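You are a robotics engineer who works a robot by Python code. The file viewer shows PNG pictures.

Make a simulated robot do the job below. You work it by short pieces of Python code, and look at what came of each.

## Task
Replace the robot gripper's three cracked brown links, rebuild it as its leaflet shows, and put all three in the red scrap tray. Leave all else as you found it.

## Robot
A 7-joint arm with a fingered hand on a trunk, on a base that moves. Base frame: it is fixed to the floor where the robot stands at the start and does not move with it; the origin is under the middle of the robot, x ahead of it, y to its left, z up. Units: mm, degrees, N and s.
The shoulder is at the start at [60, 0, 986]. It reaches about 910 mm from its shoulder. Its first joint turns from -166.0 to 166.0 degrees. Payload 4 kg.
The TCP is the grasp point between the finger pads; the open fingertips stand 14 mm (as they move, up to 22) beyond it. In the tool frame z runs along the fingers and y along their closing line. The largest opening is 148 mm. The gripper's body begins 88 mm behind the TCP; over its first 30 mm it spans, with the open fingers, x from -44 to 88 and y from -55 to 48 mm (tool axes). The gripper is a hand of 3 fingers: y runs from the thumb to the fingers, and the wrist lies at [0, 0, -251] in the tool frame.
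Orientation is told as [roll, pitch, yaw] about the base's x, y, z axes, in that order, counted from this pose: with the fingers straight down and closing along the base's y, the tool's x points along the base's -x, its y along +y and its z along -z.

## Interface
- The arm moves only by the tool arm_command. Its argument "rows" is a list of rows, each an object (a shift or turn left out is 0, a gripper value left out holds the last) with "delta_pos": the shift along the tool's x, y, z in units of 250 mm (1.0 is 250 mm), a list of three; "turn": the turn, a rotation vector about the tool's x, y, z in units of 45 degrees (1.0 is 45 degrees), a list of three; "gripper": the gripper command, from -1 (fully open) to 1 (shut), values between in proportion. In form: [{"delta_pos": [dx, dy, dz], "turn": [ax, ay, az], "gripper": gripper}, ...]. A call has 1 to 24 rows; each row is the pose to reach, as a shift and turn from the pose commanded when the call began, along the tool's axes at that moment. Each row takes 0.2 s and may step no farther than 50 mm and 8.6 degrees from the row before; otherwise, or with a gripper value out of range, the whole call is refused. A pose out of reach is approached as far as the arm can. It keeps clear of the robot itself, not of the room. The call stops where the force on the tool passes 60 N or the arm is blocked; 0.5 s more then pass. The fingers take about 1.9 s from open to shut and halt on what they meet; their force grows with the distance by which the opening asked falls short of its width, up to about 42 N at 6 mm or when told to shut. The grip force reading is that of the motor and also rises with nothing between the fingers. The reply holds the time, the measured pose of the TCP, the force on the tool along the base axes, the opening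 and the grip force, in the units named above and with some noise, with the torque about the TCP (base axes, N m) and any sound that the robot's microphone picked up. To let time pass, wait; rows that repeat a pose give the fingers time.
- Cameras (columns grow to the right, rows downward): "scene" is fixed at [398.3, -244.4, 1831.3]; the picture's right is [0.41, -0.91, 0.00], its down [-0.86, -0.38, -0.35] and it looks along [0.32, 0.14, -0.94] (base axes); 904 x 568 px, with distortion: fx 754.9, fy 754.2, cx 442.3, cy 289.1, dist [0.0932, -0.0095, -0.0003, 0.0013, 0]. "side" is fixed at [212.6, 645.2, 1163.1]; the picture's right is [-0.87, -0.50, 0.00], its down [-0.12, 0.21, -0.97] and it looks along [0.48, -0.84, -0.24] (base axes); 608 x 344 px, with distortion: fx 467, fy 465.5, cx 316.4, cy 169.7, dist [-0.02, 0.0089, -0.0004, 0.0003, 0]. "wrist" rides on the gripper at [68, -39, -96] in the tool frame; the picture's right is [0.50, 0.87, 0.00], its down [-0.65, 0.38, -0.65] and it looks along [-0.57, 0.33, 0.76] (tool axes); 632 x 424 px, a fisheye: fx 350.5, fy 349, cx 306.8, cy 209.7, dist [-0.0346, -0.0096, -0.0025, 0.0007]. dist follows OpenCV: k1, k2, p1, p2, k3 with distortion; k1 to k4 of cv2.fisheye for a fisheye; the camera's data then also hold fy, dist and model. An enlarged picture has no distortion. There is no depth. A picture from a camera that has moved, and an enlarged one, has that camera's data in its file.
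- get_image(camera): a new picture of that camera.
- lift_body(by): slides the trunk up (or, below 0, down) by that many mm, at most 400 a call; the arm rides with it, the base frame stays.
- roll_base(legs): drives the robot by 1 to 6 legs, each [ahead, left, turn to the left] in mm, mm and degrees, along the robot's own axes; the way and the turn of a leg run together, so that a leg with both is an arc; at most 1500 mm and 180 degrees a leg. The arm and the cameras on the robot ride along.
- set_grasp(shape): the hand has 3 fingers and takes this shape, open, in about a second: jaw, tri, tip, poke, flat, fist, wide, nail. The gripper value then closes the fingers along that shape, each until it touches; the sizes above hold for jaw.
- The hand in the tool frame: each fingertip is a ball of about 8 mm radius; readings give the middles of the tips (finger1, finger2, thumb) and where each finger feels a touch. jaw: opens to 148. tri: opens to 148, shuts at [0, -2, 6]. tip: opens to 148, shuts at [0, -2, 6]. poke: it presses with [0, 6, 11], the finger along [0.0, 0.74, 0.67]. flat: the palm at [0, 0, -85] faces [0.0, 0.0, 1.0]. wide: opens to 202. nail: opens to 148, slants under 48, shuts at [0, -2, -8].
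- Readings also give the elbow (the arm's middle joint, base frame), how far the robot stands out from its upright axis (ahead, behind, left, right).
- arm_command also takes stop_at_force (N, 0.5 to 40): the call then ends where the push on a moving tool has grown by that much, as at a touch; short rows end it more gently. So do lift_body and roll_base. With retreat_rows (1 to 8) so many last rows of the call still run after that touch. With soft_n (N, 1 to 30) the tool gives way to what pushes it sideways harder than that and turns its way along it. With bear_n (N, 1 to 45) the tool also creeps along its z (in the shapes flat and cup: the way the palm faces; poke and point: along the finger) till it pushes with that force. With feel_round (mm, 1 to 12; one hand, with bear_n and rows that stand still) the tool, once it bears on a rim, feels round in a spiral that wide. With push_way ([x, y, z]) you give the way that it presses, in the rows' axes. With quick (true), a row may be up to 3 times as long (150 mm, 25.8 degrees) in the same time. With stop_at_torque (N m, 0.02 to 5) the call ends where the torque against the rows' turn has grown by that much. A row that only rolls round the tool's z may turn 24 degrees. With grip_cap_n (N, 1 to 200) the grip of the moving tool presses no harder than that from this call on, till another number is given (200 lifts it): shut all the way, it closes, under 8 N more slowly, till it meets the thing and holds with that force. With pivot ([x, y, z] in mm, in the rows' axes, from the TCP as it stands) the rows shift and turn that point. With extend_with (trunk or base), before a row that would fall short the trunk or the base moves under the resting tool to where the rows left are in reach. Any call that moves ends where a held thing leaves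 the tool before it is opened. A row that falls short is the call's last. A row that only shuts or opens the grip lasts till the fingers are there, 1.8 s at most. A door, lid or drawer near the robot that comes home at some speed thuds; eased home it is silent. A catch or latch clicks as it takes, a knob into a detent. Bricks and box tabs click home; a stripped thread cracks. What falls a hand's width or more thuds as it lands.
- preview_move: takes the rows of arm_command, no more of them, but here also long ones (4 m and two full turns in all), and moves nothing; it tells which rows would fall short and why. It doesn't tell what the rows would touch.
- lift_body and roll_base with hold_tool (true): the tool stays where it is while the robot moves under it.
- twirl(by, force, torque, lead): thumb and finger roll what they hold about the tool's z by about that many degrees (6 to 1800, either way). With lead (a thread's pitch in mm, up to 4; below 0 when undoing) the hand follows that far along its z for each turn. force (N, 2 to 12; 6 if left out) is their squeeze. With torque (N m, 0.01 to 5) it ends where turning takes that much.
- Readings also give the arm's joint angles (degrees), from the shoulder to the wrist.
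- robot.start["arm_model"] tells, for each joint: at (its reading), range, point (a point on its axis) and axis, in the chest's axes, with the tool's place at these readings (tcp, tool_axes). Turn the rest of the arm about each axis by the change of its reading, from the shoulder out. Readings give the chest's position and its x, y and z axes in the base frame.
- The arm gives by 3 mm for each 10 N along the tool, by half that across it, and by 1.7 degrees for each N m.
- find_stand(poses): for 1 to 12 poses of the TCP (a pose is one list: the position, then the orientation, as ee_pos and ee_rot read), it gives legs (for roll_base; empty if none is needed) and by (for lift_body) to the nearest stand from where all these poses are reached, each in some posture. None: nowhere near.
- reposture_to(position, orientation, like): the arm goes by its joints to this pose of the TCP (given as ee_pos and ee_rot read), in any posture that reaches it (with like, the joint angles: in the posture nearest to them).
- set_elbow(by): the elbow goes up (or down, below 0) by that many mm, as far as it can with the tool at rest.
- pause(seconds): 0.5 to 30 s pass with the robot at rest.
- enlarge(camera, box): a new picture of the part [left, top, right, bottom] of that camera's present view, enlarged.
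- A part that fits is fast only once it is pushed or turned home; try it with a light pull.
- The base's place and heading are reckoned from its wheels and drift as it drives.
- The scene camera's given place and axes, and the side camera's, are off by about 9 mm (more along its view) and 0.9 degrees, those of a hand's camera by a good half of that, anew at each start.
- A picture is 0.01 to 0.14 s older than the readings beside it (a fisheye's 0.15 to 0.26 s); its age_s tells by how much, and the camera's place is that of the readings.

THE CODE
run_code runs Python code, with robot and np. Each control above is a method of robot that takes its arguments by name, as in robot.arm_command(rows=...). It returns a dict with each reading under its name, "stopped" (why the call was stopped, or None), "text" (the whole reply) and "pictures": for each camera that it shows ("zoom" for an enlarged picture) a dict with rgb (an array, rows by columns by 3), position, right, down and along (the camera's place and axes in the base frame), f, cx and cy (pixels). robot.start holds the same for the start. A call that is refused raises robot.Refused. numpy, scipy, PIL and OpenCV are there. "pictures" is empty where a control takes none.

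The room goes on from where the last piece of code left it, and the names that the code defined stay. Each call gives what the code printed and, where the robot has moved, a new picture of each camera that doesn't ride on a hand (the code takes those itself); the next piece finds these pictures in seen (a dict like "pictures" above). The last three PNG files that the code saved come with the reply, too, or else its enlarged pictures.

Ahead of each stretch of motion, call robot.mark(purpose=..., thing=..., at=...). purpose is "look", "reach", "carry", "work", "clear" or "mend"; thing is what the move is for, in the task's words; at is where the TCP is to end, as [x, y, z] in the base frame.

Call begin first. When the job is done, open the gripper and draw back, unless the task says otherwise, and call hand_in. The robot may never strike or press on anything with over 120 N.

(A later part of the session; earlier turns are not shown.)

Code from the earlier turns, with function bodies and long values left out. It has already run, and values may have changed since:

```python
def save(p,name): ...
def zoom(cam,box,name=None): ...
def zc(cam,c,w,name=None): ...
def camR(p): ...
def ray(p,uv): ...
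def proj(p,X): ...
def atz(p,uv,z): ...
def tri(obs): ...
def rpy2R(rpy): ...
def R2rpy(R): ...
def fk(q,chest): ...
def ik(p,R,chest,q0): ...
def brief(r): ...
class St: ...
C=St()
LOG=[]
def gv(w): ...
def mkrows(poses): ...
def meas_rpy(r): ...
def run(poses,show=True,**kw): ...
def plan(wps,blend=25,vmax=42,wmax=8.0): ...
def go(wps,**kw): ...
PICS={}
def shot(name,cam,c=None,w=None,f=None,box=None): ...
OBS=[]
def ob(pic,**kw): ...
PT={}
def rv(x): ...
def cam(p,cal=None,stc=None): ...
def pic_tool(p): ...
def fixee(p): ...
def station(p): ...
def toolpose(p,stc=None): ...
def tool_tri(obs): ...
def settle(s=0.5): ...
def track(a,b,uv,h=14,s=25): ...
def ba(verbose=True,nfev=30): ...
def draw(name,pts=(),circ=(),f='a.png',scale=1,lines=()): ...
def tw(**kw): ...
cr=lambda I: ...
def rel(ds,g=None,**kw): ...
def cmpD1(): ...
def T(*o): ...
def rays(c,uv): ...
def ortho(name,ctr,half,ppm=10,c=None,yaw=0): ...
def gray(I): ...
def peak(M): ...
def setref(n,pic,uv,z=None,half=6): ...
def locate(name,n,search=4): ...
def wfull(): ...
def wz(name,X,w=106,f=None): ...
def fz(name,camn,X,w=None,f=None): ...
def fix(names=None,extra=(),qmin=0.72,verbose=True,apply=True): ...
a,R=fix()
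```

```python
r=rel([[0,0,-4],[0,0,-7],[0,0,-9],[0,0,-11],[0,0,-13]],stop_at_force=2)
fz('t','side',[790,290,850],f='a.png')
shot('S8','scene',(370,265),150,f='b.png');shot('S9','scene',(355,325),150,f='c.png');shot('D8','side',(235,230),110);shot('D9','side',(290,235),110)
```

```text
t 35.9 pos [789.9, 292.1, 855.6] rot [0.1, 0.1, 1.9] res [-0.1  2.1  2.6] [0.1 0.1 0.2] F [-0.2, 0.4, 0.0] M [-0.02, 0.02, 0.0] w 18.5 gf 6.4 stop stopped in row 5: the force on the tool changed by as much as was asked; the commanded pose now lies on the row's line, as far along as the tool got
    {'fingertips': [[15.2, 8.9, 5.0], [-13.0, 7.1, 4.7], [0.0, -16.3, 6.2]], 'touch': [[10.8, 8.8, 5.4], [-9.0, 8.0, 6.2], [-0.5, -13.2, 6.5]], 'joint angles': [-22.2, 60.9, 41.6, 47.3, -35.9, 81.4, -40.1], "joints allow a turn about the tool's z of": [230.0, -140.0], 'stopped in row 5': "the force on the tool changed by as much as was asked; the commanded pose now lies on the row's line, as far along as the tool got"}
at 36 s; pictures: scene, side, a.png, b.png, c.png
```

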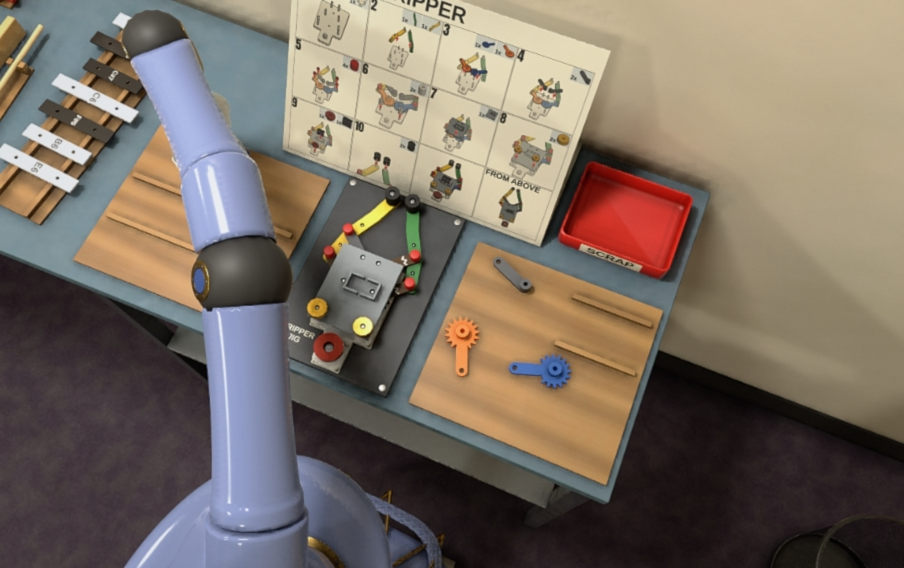

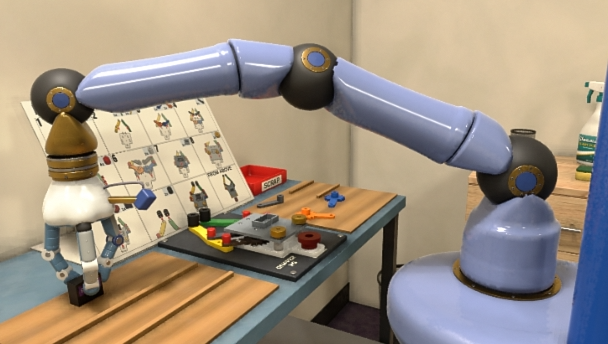

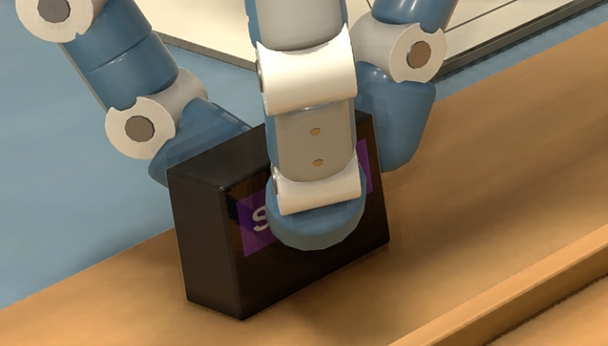

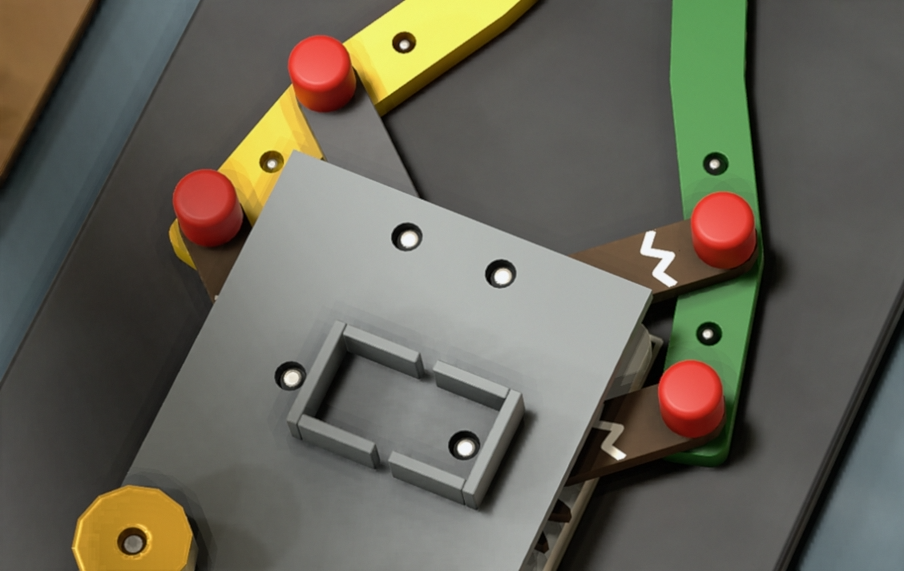

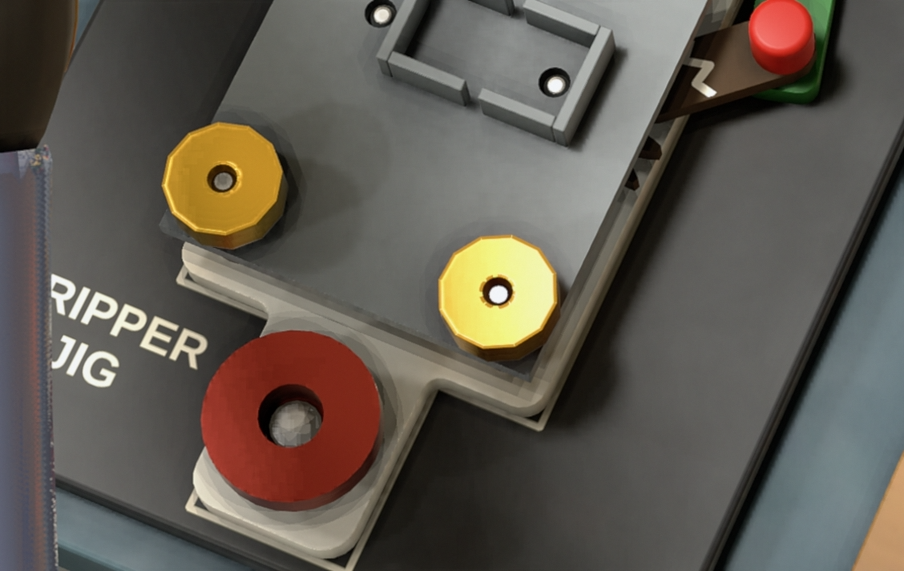

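```python
def run(poses,show=True,**kw):
    p0=C.p.copy();rpy0=C.rpy.copy()
    r=robot.arm_command(rows=mkrows(poses),**kw); C.last=r
    C.p=np.array(poses[-1][0],float); C.rpy=np.array(poses[-1][1],float)
    for _,_,g in poses:
        if g is not None: C.g=g
    lost=bool(r['stopped']) or 'bear_n' in kw or 'soft_n' in kw
    m=np.array(r['ee_pos'],float)
    if r['stopped'] and 'soft_n' not in kw and 'bear_n' not in kw:
        import re
        k=re.search(r'row (\d+)',r['stopped']);k=int(k.group(1)) if k else len(poses)
        pp=[np.r_[p0,rpy0]]+[np.r_[q[0],q[1]] for q in poses];mm=np.r_[m,meas_rpy(r)]
        mm[5]+=360*round((pp[k][5]-mm[5])/360)
        best=min((a+(b-a)*t for a,b in zip(pp[:k],pp[1:k+1]) for t in np.linspace(0,1,41)),key=lambda q:np.linalg.norm((q-mm)*[1,1,1,5,5,5]))
        C.p,C.rpy=best[:3].copy(),best[3:].copy()
    elif lost:
        if 'soft_n' in kw or 'feel_round' in kw: C.p=m.copy();C.rpy=meas_rpy(r)
        else: C.p[2]=m[2]
    res=m-C.p; rres=meas_rpy(r)-C.rpy
    LOG.append(dict(cmd=C.p.copy(),rpy=C.rpy.copy(),res=res,rres=rres,lost=lost,r={k:v for k,v in r.items() if k!='pictures'}))
    if show:
        print('t',r['time_s'],'cmd',C.p,C.rpy,'res',res,rres,'F',r['wrist_force'],'M',r['moment'],'w',r['gripper_width'],'gf',r['gripper_force'],'stop',r['stopped'])
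        ex={k:v for k,v in r.items() if not k.startswith('stopped') and not k.startswith('joints allow') and k not in ('text','time_s','ee_pos','ee_rot','wrist_force','moment','gripper_width','gripper_force','shape','elbow','trunk travel left (down, up)','robot x, y, heading','stands out','chest position','chest axes','pictures')}
        print('   ',ex)
    return r
def grip(w=None,n=1,**kw): return run([(C.p.copy(),C.rpy.copy(),1.0 if w is None else gv(w))]*n,**kw)
C.p=np.array([790,290,855.3])
PT0={k:v.copy() for k,v in PT.items()}
for n,uv in [('nutL',(223,181)),('nutR',(499,293)),('flange',(293,418))]:
    a,_=track('S2','S9',uv,h=22,s=10);uvd=[o[2] for o in OBS if o[0]=='D2' and o[1]==n][0];b,_=track('D2','D9',uvd,h=12,s=10)
    X,e=T('S9',a,'D9',b);X0,_=T('S2',uv,'D2',uvd);print(n,X-X0,e);PT[n]=PT0[n]+X-X0
SERVO_PARK=C.p.copy()
robot.mark(purpose='clear',thing='servo',at=[790,290,890])
grip(44)
robot.mark(purpose='reach',thing='left thumb nut',at=[*PT['nutL'][:2],879])
r=go([dict(p=C.p+[0,0,30],v=20,b=4),dict(p=[770,260,915],yaw=-14,b=25),dict(p=[*PT['nutL'][:2],915],yaw=-112,b=12),dict(p=[*PT['nutL'][:2],900],yaw=-120,v=8,w=38)],wmax=8.4)
settle();fix();wz('t',PT['nutL'],w=200,f='a.png');fz('tt','side',PT['nutL'],f='b.png');fz('t3','side',[790,290,850],f='c.png')
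```

```text
nutL [0.61 0.62 0.05] [0.05, 0.05]
nutR [0.54 0.74 0.17] [0.48, 0.48]
flange [ 0.36  0.8  -0.04] [0.01, 0.01]
t 37.3 cmd [790.  290.  855.3] [0.  0.  1.7] res [-0.1  2.   0.4] [0.  0.1 0.2] F [0.1, -0.7, 0.2] M [-0.01, 0.02, 0.03] w 42.6 gf 0.2 stop None
    {'mean force': [0.03, -0.29, 0.06], 'fingertips': [[25.9, 14.8, 5.4], [-25.7, 14.2, 5.3], [-0.6, -29.8, 6.1]], 'joint angles': [-22.2, 60.9, 41.6, 47.3, -35.9, 81.4, -40.1]}
t 41.3 cmd [638.58  44.5  900.  ] [   0.    0. -120.] res [ 0.82  0.6  -0.3 ] [0.  0.2 0.1] F [-0.4, 1.0, 0.4] M [0.01, 0.03, 0.0] w 36.2 gf 0.1 stop None
    {'fingertips': [[23.5, 12.5, 6.4], [-24.4, 14.1, 6.4], [0.3, -26.6, 5.8]], 'joint angles': [0.6, 9.0, 23.7, 118.2, -4.4, 53.5, 55.3]}
pause: pos [639.3, 45.2, 899.9] [0.0, 0.2, -119.8] res [ 0.72  0.7  -0.1 ] F [0.1, 0.7, 0.4] M [0.01, -0.01, -0.03] w 38.0 0.0 [[23.5, 12.5, 6.4], [-24.4, 14.1, 6.4], [0.3, -26.6, 5.8]]
fix [638.9   44.93 900.79] [  -0.02    0.17 -119.83] cmd [638.58  44.5  900.  ] [   0.    0. -120.] corr [ 0.58 -0.52  0.3  -0.04 -0.02 -0.02]
    [('txtG', 0.99, [0.0, -0.1]), ('txtR', 0.93, [0.1, -0.1]), ('txtJ', 0.99, [0.1, -0.1]), ('rRR', 0.83, [0.1, 0.1]), ('rRL', 0.86, [-0.5, 0.3]), ('orHub', 0.94, [-0.0, 0.3]), ('grHub', 0.98, [-0.1, 0.0])]
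at 42 s; pictures: scene, side, a.png, b.png, c.png
```

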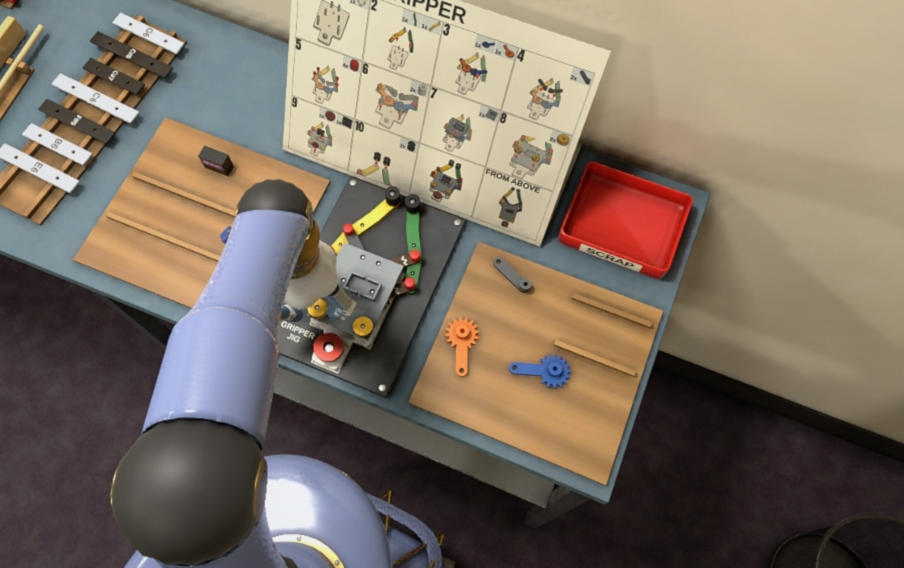

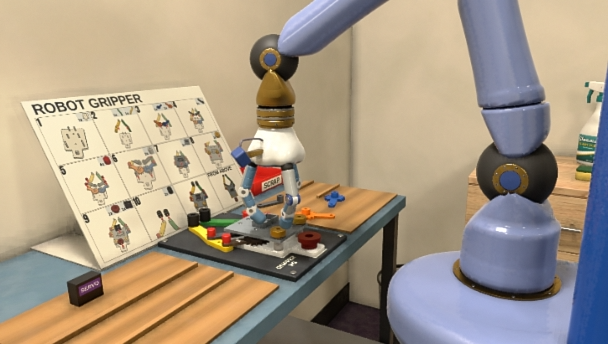

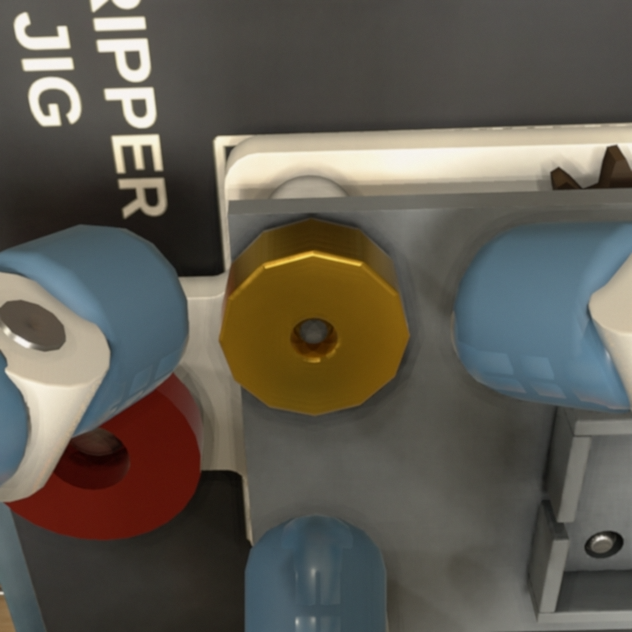

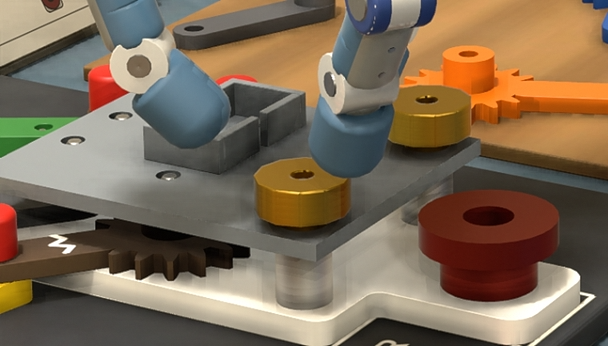

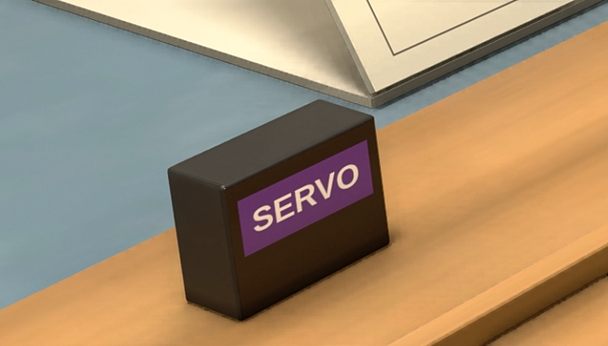

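```python
PICS['nL0']=PICS['tt']
print(atz(cam('t'),(314,340),876.7))
NL=PT['nutL'][:2].copy()
r=go([dict(p=[*NL,878.6],w=35,v=8)])
robot.mark(purpose='work',thing='left thumb nut',at=[*NL,879])
grip(grip_cap_n=6)
def roll(to,step=22,dz=0,**kw):
    d=to-C.rpy[2];n=int(np.ceil(abs(d)/step+1));ts=[(k-0.5)/(n-1) for k in range(1,n)]+[1.]
    return run([(C.p+[0,0,dz*t],C.rpy+[0,0,d*t],None) for t in ts],**kw)
r=roll(90,step=18,stop_at_torque=0.5)
fz('tt','side',PT['nutL'],f='b.png');wfull();wz('t',PT['nutL'],w=200,f='a.png')
```

```text
[638.63  44.23 876.7 ]
t 43.2 cmd [638.58  44.5  878.6 ] [   0.    0. -120.] res [0.32 0.7  0.  ] [0.  0.1 0.2] F [-0.2, 0.7, 0.2] M [0.01, -0.02, 0.01] w 34.3 gf 0.0 stop None
    {'fingertips': [[22.5, 13.0, 6.0], [-21.8, 12.6, 6.4], [0.9, -25.0, 5.9]], 'joint angles': [0.1, 11.1, 23.4, 120.1, -5.7, 49.7, 56.4]}
t 44.3 cmd [638.58  44.5  878.6 ] [   0.    0. -120.] res [ 0.02  0.8  -0.1 ] [0.  0.1 0.2] F [-0.8, 0.8, 0.2] M [0.0, 0.02, 0.01] w 20.4 gf 4.1 stop None
    {'mean force': [-0.41, 0.01, 0.15], 'fingertips': [[16.8, 8.7, 6.2], [-17.0, 10.1, 6.3], [-0.2, -17.9, 5.4]], 'touch': [[11.0, 6.1, 6.0], [-11.6, 7.0, 5.4], [0.4, -12.7, 6.4]], 'joint angles': [0.1, 11.1, 23.4, 120.1, -5.6, 49.7, 56.4]}
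t 47.3 cmd [638.58  44.5  878.6 ] [ 0.  0. 90.] res [-0.08  0.6   0.2 ] [0.2 0.1 0.2] F [-1.9, -1.2, 2.6] M [0.0, 0.0, -0.08] w 19.2 gf 6.1 stop None
    {'fingertips': [[12.0, 8.4, 5.1], [-14.2, 7.0, 4.0], [0.3, -15.4, 4.9]], 'touch': [[9.7, 7.7, 5.1], [-10.8, 7.1, 3.8], [0.4, -12.6, 5.0]], 'joint angles': [33.8, 20.3, 63.8, 119.8, -22.7, 53.3, -137.6]}
at 47 s; pictures: scene, side, b.png, a.png
```

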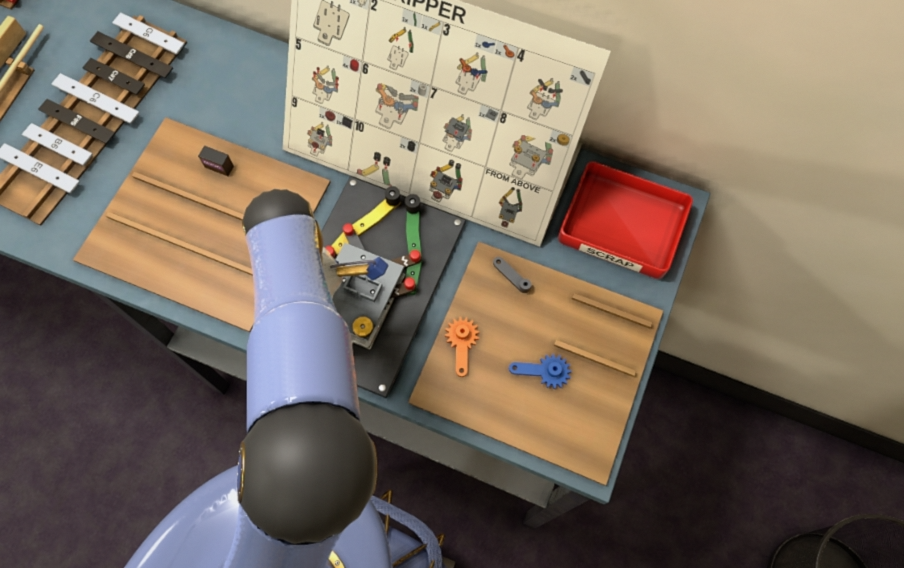

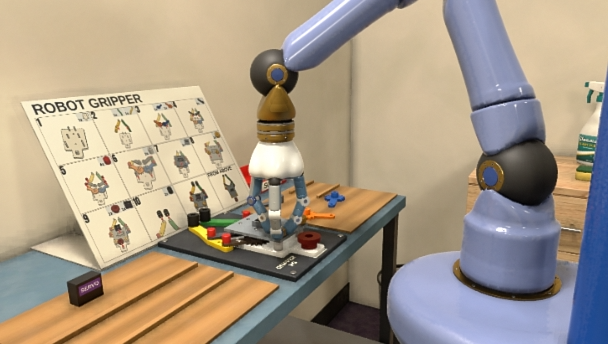

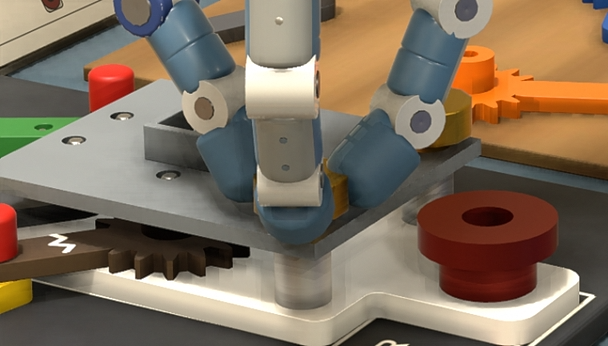

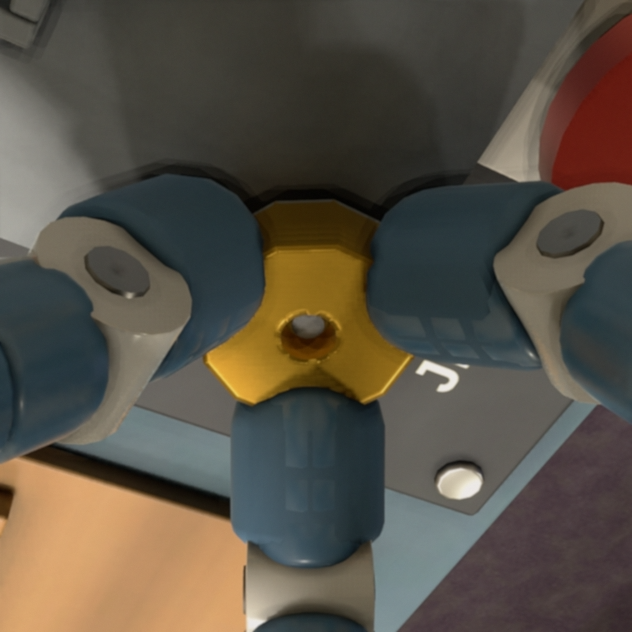

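```python
print(C.last["joints allow a turn about the tool's z of"])
grip(34)
r=roll(-210,step=23,dz=0.8)
print(C.last["joints allow a turn about the tool's z of"])
fz('tt','side',PT['nutL'],f='b.png');wfull();wz('t',PT['nutL'],w=200,f='a.png')
print(track('nL0','tt',(302,174),h=9,s=14)[0]-(302,174),track('nL0','tt',(168,175),h=9,s=14)[0]-(168,175))
```

```text
[330.0, -70.0]
t 48.7 cmd [638.58  44.5  878.6 ] [ 0.  0. 90.] res [ 0.12  0.8  -0.5 ] [0.2 0.1 0.1] F [-0.7, 0.1, 0.4] M [0.0, 0.03, 0.04] w 34.7 gf 0.2 stop None
    {'mean force': [-0.41, -0.29, 0.98], 'fingertips': [[20.7, 12.5, 5.4], [-21.5, 12.2, 5.9], [-0.7, -23.6, 5.0]], 'joint angles': [33.7, 20.3, 63.7, 119.9, -22.8, 53.3, -137.4]}
t 52.1 cmd [638.58  44.5  879.4 ] [   0.    0. -210.] res [ 0.62  0.4  -0.7 ] [0. 0. 0.] F [0.2, -0.5, -0.3] M [-0.03, -0.03, -0.01] w 35.1 gf 0.1 stop None
    {'fingertips': [[20.7, 12.5, 5.4], [-21.0, 12.7, 6.8], [-0.7, -23.6, 5.0]], 'joint angles': [-11.5, 10.5, 10.6, 119.7, -2.4, 49.9, 143.5]}
[30.0, -360.0]
[-1.3  -1.66] [14.    0.67]
at 52 s; pictures: scene, side, b.png, a.png
```

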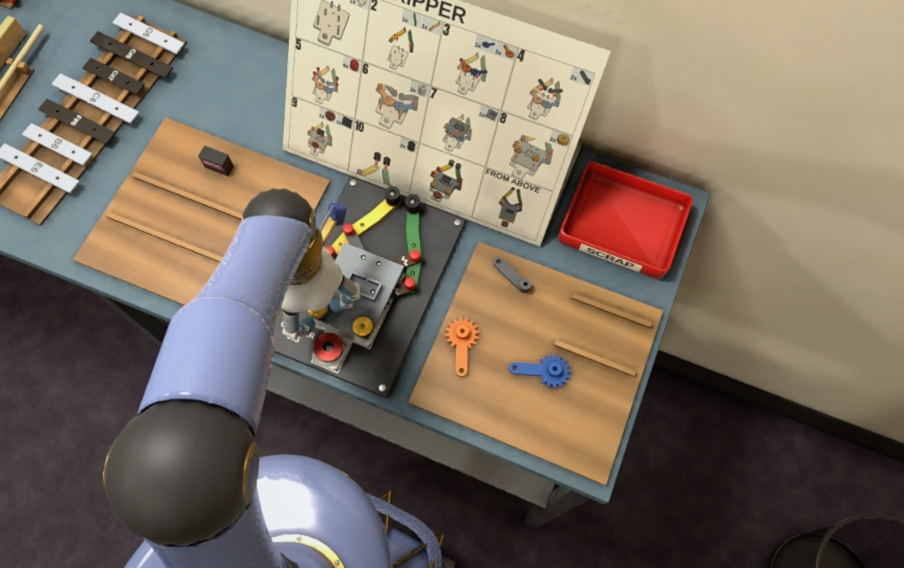

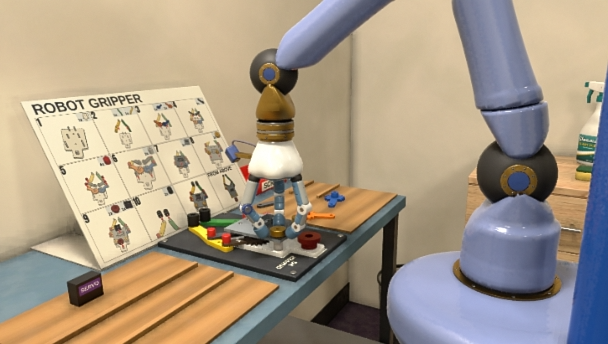

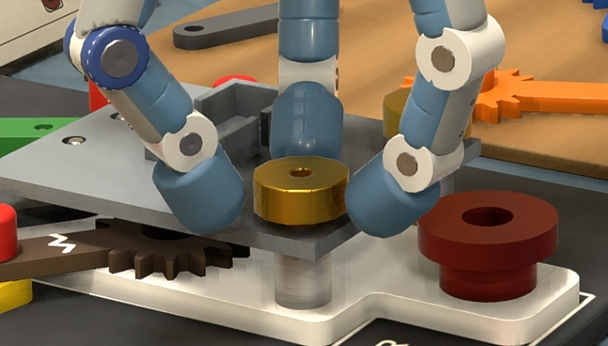

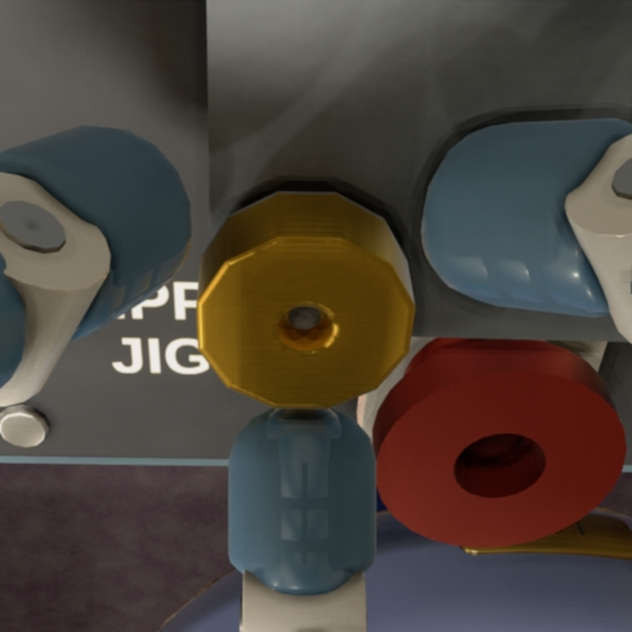

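```python
def rollrows(p,rpy,to,step=23,dz=0):
    d=to-rpy[2];n=int(np.ceil(abs(d)/step+1));ts=[(k-0.5)/(n-1) for k in range(1,n)]+[1.]
    return [(p+[0,0,dz*t],rpy+[0,0,d*t],None) for t in ts]
def stroke(to,cap=4,wopen=34,show=False,dz=0,**kw):
    rows=[(C.p.copy(),C.rpy.copy(),1.0)]+rollrows(C.p,C.rpy,to,dz=dz)
    r=run(rows,show=show,grip_cap_n=cap,**kw)
    if not show: print('stroke: F',r['wrist_force'],'M',r['moment'],'w',r['gripper_width'],r['gripper_force'],r['stopped'],r.get('heard'),'yaw',C.rpy[2].round(1),r['ee_rot'][2])
    return r
def back(to,wopen=34,dz=0,dxy=(0,0)):
    rows=[(C.p.copy(),C.rpy.copy(),gv(wopen))]+rollrows(C.p,C.rpy,to,dz=dz)
    n=len(rows);rows=[(p+np.r_[dxy,0]*i/(n-1),a,g) for i,(p,a,g) in enumerate(rows)]
    return run(rows,show=False)
def nutrise(ref='nL0',uv=(302,174),uvc=(317,250),X=None,f=None):
    fz('tt','side',PT['nutL'] if X is None else X,f=f)
    a,q=track(ref,'tt',uv,h=8,s=45);b,q2=track(ref,'tt',uvc,h=10,s=6)
    d=(a-uv)-(b-uvc);print('   nut shift px',(a-uv).round(1),'plate',(b-uvc).round(1),'q',round(float(q),2),round(float(q2),2),'rise mm',round(-d[1]/3.27,2));return -d[1]/3.27
stroke(135);back(-225,dz=0.7,dxy=(-0.3,-0.3));nutrise()
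stroke(135);back(-225,dz=0.8);nutrise(f='a.png')
wfull();wz('t',PT['nutL'],w=200,f='b.png')
```

```text
stroke: F [-0.9, -0.2, 0.2] M [0.02, -0.02, -0.03] w 24.5 4.3 None None yaw 135.0 135.4
   nut shift px [ 0.2 -5. ] plate [ 2.1 -1.1] q 0.78 0.94 rise mm 1.21
stroke: F [-1.3, -0.4, 2.7] M [0.0, 0.03, 0.02] w 21.9 4.5 None None yaw 135.0 135.1
   nut shift px [-0.4 -8.3] plate [ 1.8 -1. ] q 0.79 0.95 rise mm 2.21
at 71 s; pictures: scene, side, a.png, b.png
```

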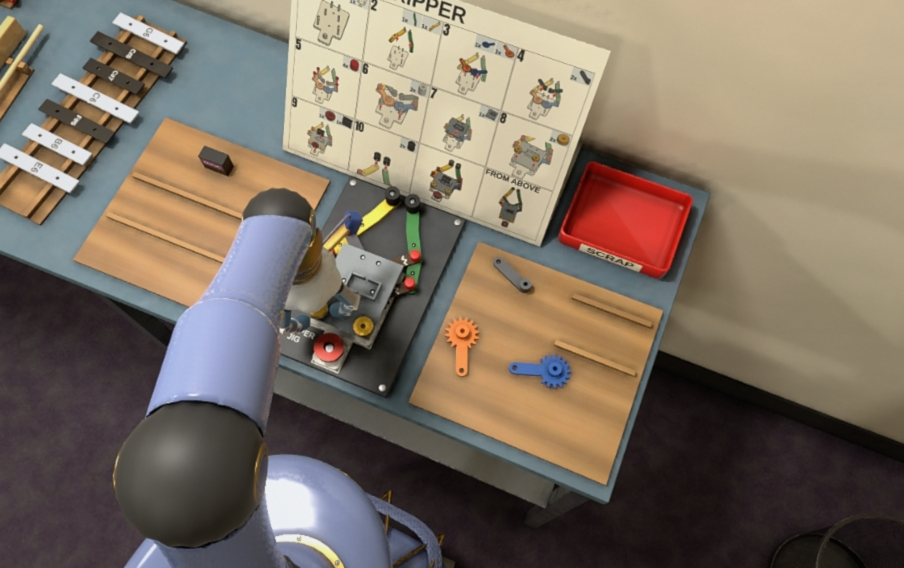

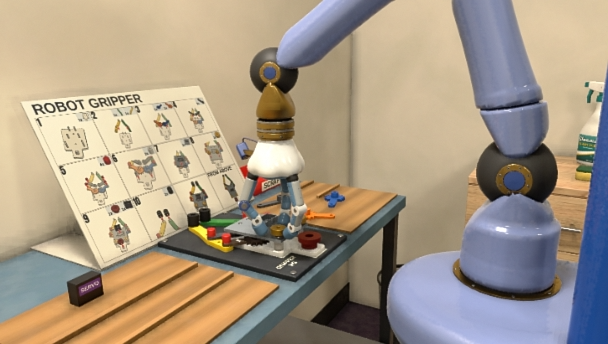

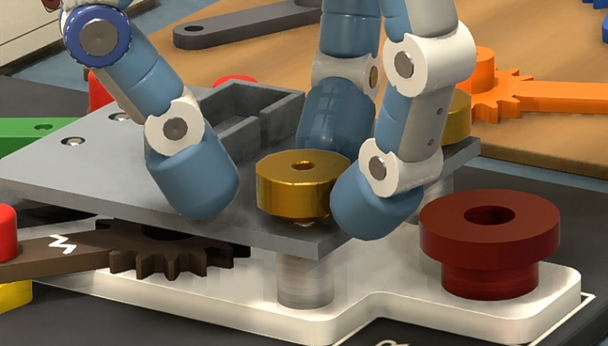

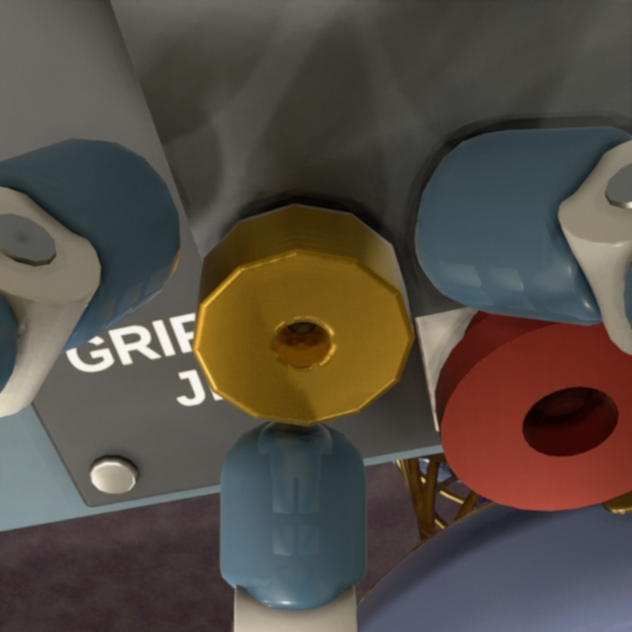

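```python
hL=[2.21];turnsL=2.58
for i in range(4):
    r=stroke(135);turnsL+=1
    if r.get('heard') or r['stopped']: print(r['text']);break
    back(-225,dz=0.85);hL.append(nutrise(f='a.png'))
    if hL[-1]-hL[-2]<0.45: break
print(hL,turnsL,C.p)
wfull();wz('t',PT['nutL'],w=200,f='b.png')
```

```text
stroke: F [-0.6, 1.2, 2.5] M [-0.01, 0.0, -0.04] w 21.9 4.0 None None yaw 135.0 135.1
   nut shift px [  2.8 -12.2] plate [ 5.3 -1.9] q 0.71 0.93 rise mm 3.15
stroke: F [-0.5, 1.1, -0.1] M [-0.03, 0.0, 0.01] w 19.5 2.9 None None yaw 135.0 135.2
   nut shift px [  2.6 -13.9] plate [ 5.  -1.1] q 0.76 0.96 rise mm 3.92
stroke: F [-0.4, 0.4, 0.4] M [-0.02, 0.0, -0.03] w 23.0 2.9 None None yaw 135.0 135.5
   nut shift px [  0.2 -13.6] plate [ 1.8 -0.8] q 0.74 0.96 rise mm 3.92
[2.21, np.float64(3.153384971327009), np.float64(3.9154966774792483), np.float64(3.921265407986597)] 5.58 [638.28  44.2  883.45]
at 99 s; pictures: scene, side, a.png, b.png
```

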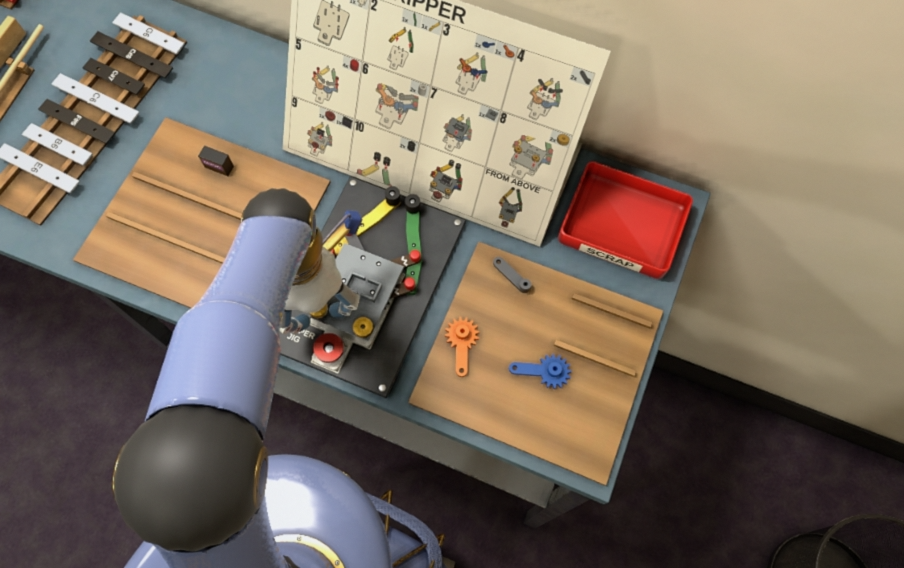

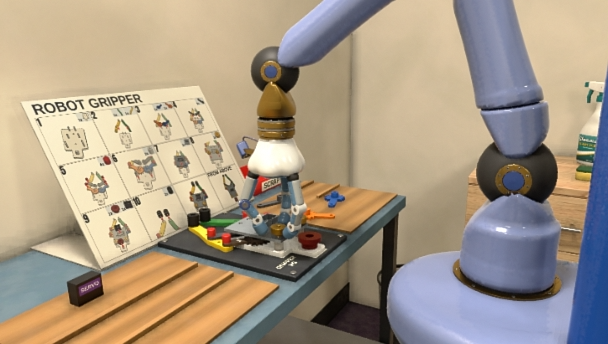

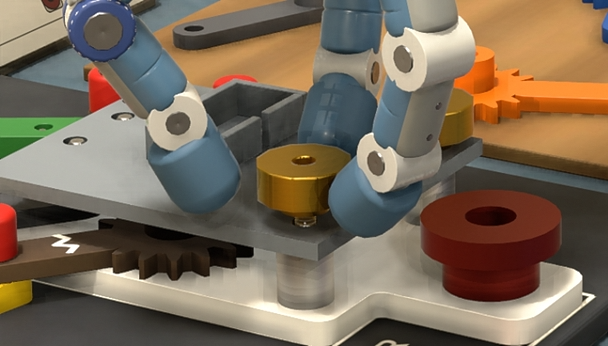

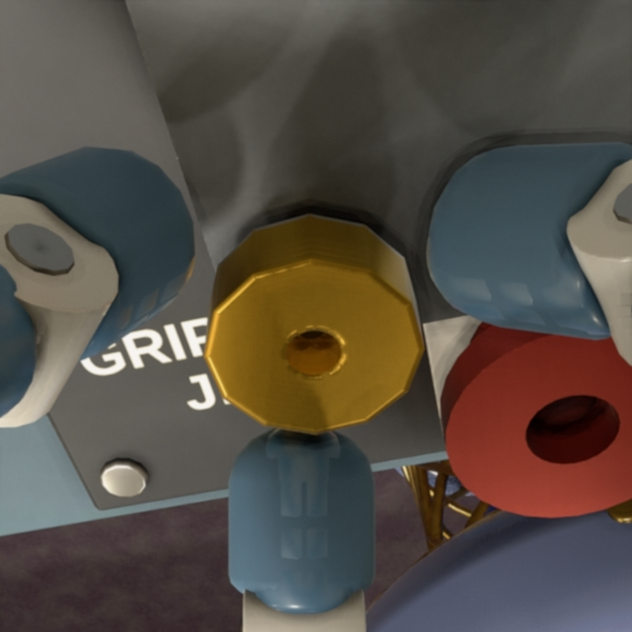

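```python
C.p[2]-=0.0
r=run([(C.p+[0,0,-0.6],C.rpy.copy(),None),(C.p+[0,0,-0.6],C.rpy.copy(),1.0),(C.p+[0,0,-0.6],C.rpy.copy(),1.0)],grip_cap_n=3)
NL_pick=(C.p.copy(),C.rpy.copy())
robot.mark(purpose='carry',thing='left thumb nut',at=[612,232,843])
r=rel([[0,0,1],[0,0,2.5],[0,0,4]],stop_at_force=2.5)
nutrise(f='a.png');wfull();wz('t',PT['nutL']+[0,0,8],w=200,f='b.png')
```

```text
t 100.6 cmd [638.28  44.2  882.85] [   0.    0. -225.] res [0.72 0.9  0.35] [-0.2 -0.1  0. ] F [-0.6, 0.5, -0.7] M [0.01, -0.01, 0.0] w 21.6 gf 3.2 stop None
    {'mean force': [-0.3, 0.63, 0.09], 'fingertips': [[17.6, 9.0, 6.0], [-17.5, 9.5, 5.4], [-0.5, -17.9, 5.4]], 'touch': [[12.0, 5.7, 5.7], [-10.6, 8.3, 6.2], [1.0, -12.5, 5.9]], 'joint angles': [-3.9, 10.4, 18.8, 119.8, -4.1, 50.3, 160.0]}
t 101.6 cmd [638.28  44.2  886.85] [   0.    0. -225.] res [ 1.82  1.   -1.15] [-0.3 -0.1  0. ] F [-0.3, 0.6, -2.1] M [0.01, 0.01, -0.02] w 21.7 gf 2.8 stop None
    {'fingertips': [[17.6, 9.0, 6.0], [-17.0, 10.1, 6.5], [-0.5, -17.9, 5.4]], 'touch': [[12.1, 5.9, 5.8], [-10.9, 7.8, 5.7], [1.5, -11.8, 5.9]], 'joint angles': [-3.8, 9.9, 18.8, 119.4, -3.9, 51.0, 159.7]}
   nut shift px [  0.8 -29.6] plate [ 2.2 -1.1] q 0.65 0.96 rise mm 8.71
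at 102 s; pictures: scene, side, a.png, b.png
```

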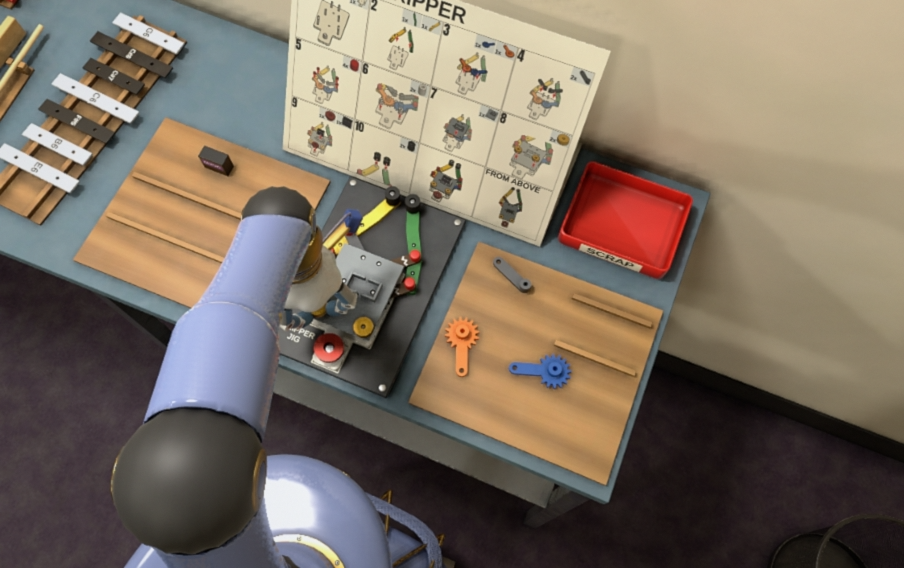

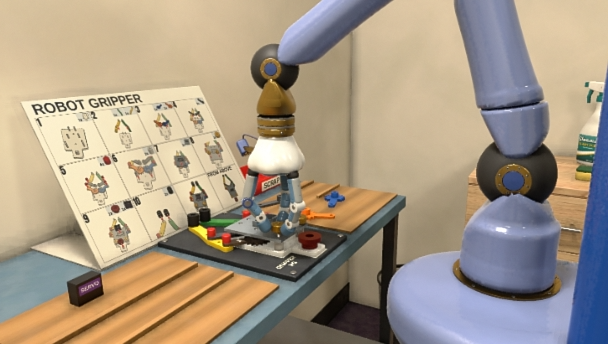

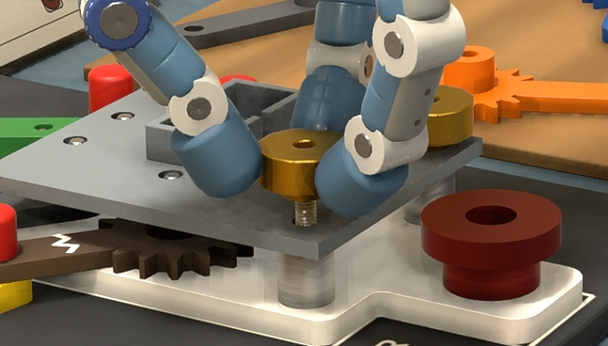

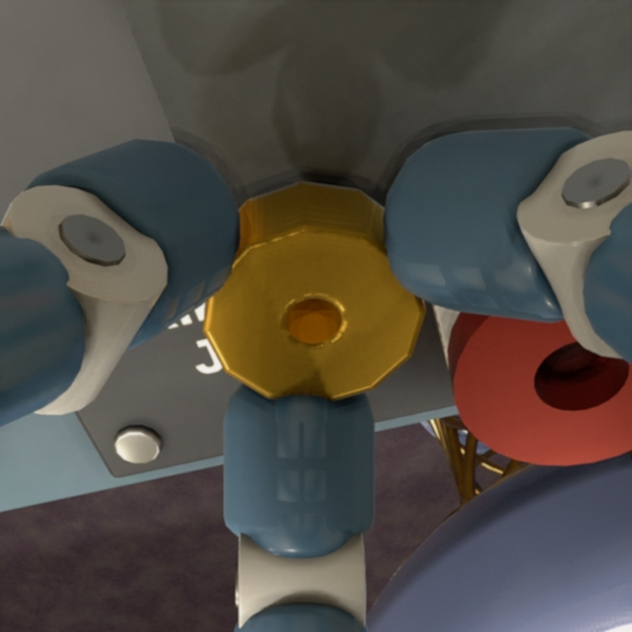

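```python
def lower(depth,f=2.0,step=2.5,**kw):
    n=int(np.ceil(depth/step));return rel([[0,0,-depth*(i+1)/n] for i in range(n)],stop_at_force=f,**kw)
r=go([dict(p=C.p+[0,0,9],v=5,b=2),dict(p=C.p+[0,0,24],v=15,b=12),dict(p=[610,232,895],yaw=-195,b=25),dict(p=[610,232,849],v=16)])
r=lower(8.5)
NL_park=(C.p.copy(),C.rpy.copy())
fz('t','side',[610,232,835],f='a.png');wfull();wz('tt',[610,232,835],w=200,f='b.png')
```

```text
t 104.1 cmd [610. 232. 849.] [   0.    0. -195.] res [ 2.7  0.7 -1. ] [ 0.1  0.3 -0.1] F [0.0, -0.7, 0.2] M [0.0, -0.02, -0.02] w 21.5 gf 2.8 stop None
    {'fingertips': [[17.6, 9.0, 6.0], [-17.2, 10.0, 6.2], [-0.5, -17.9, 5.4]], 'touch': [[12.3, 6.3, 4.8], [-11.4, 8.6, 5.9], [0.8, -12.4, 5.8]], 'joint angles': [-23.2, 27.4, 28.3, 104.4, -16.5, 52.2, 164.0]}
t 105.6 cmd [610.  232.  842.2] [   0.    0. -195.] res [0.9 0.2 0. ] [ 0.1  0.3 -0.1] F [0.0, -0.1, 1.5] M [0.0, -0.01, 0.02] w 21.9 gf 3.2 stop stopped in row 4: the force on the tool changed by as much as was asked; the commanded pose now lies on the row's line, as far along as the tool got
    {'fingertips': [[17.6, 9.0, 6.0], [-17.2, 10.0, 6.2], [-0.5, -17.9, 5.4]], 'touch': [[11.5, 6.8, 6.1], [-11.0, 7.3, 5.8], [1.5, -12.0, 6.3]], 'joint angles': [-23.7, 27.9, 28.0, 104.8, -16.7, 51.3, 164.5]}
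at 106 s; pictures: scene, side, a.png, b.png
```

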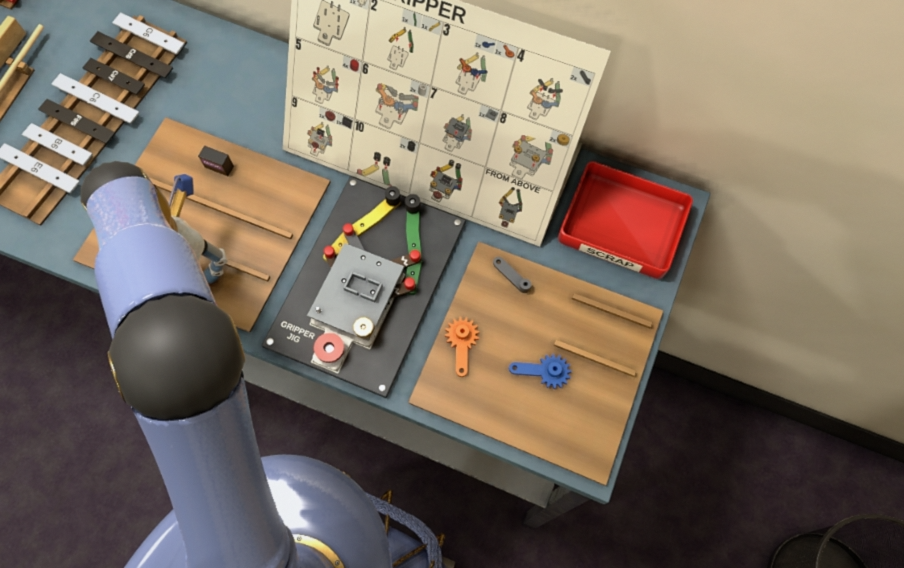

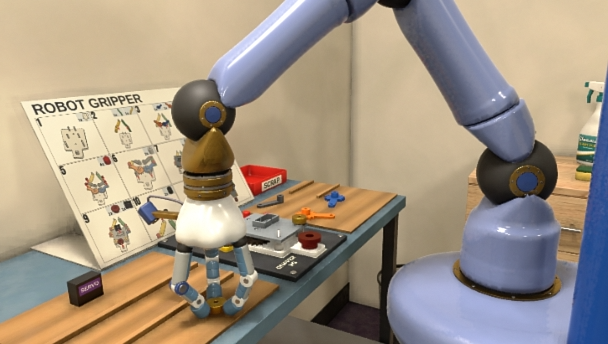

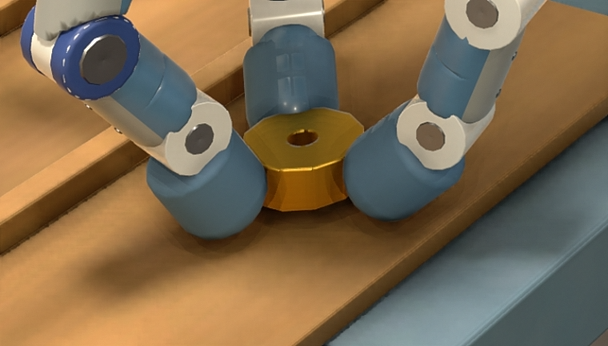

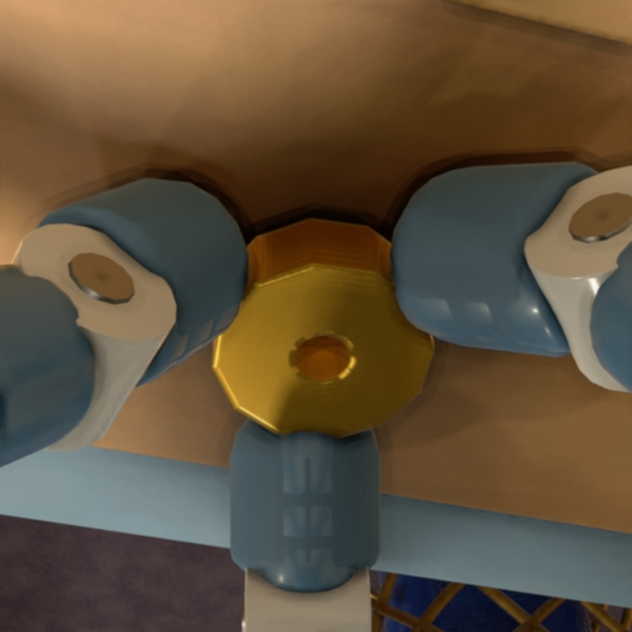

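```python
shot('S10','scene',(355,325),150,f='c.png');shot('D10','side',(290,235),110)
for n,uv in [('nutR',(499,293)),('flange',(293,418))]:
    a,_=track('S2','S10',uv,h=22,s=10);uvd=[o[2] for o in OBS if o[0]=='D2' and o[1]==n][0];b,_=track('D2','D10',uvd,h=12,s=10)
    X,e=T('S10',a,'D10',b);X0,_=T('S2',uv,'D2',uvd);print(n,X-X0,e);PT[n]=PT0[n]+X-X0
robot.mark(purpose='clear',thing='left thumb nut',at=[610,232,870])
grip(35,show=False)
NR=PT['nutR'][:2].copy()
robot.mark(purpose='reach',thing='right thumb nut',at=[*NR,879])
r=go([dict(p=C.p+[0,0,18],v=15,b=4),dict(p=[614,205,905],b=25),dict(p=[*NR,912],yaw=-232,b=12),dict(p=[*NR,898],yaw=-235,v=8)])
settle();fix();wz('t',PT['nutR'],w=200,f='a.png');fz('nR0','side',PT['nutR'],f='b.png')
```

```text
nutR [ 0.15 -0.03  0.19] [0.43, 0.43]
flange [0.09 0.06 0.01] [0.13, 0.13]
t 109.5 cmd [640.53 -23.94 898.  ] [   0.    0. -235.] res [0.77 0.24 2.1 ] [ 0.1  0.1 -0.2] F [0.0, 1.1, -0.1] M [0.02, 0.02, 0.01] w 34.3 gf 0.0 stop None
    {'fingertips': [[22.9, 11.8, 5.7], [-21.9, 12.9, 6.3], [0.1, -25.0, 6.0]], 'joint angles': [1.4, 6.0, 12.7, 121.2, -1.7, 53.0, 157.3]}
pause: pos [640.9, -23.8, 899.7] [0.1, 0.0, 124.8] res [0.37 0.14 1.7 ] F [-0.1, -0.6, 0.3] M [0.03, -0.02, 0.02] w 34.3 0.0 [[22.9, 11.8, 5.7], [-21.9, 12.9, 6.3], [0.1, -25.0, 6.0]]
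fix [641.34 -23.84 899.74] [  0.08   0.07 124.87] cmd [640.53 -23.94 898.  ] [   0.    0. -235.] corr [ 0.03  0.33 -0.21 -0.   -0.   -0.01]
    [('txtJ', 0.93, [0.3, -0.1]), ('rRL', 0.94, [-0.3, 0.1])]
at 110 s; pictures: scene, side, c.png, a.png, b.png
```

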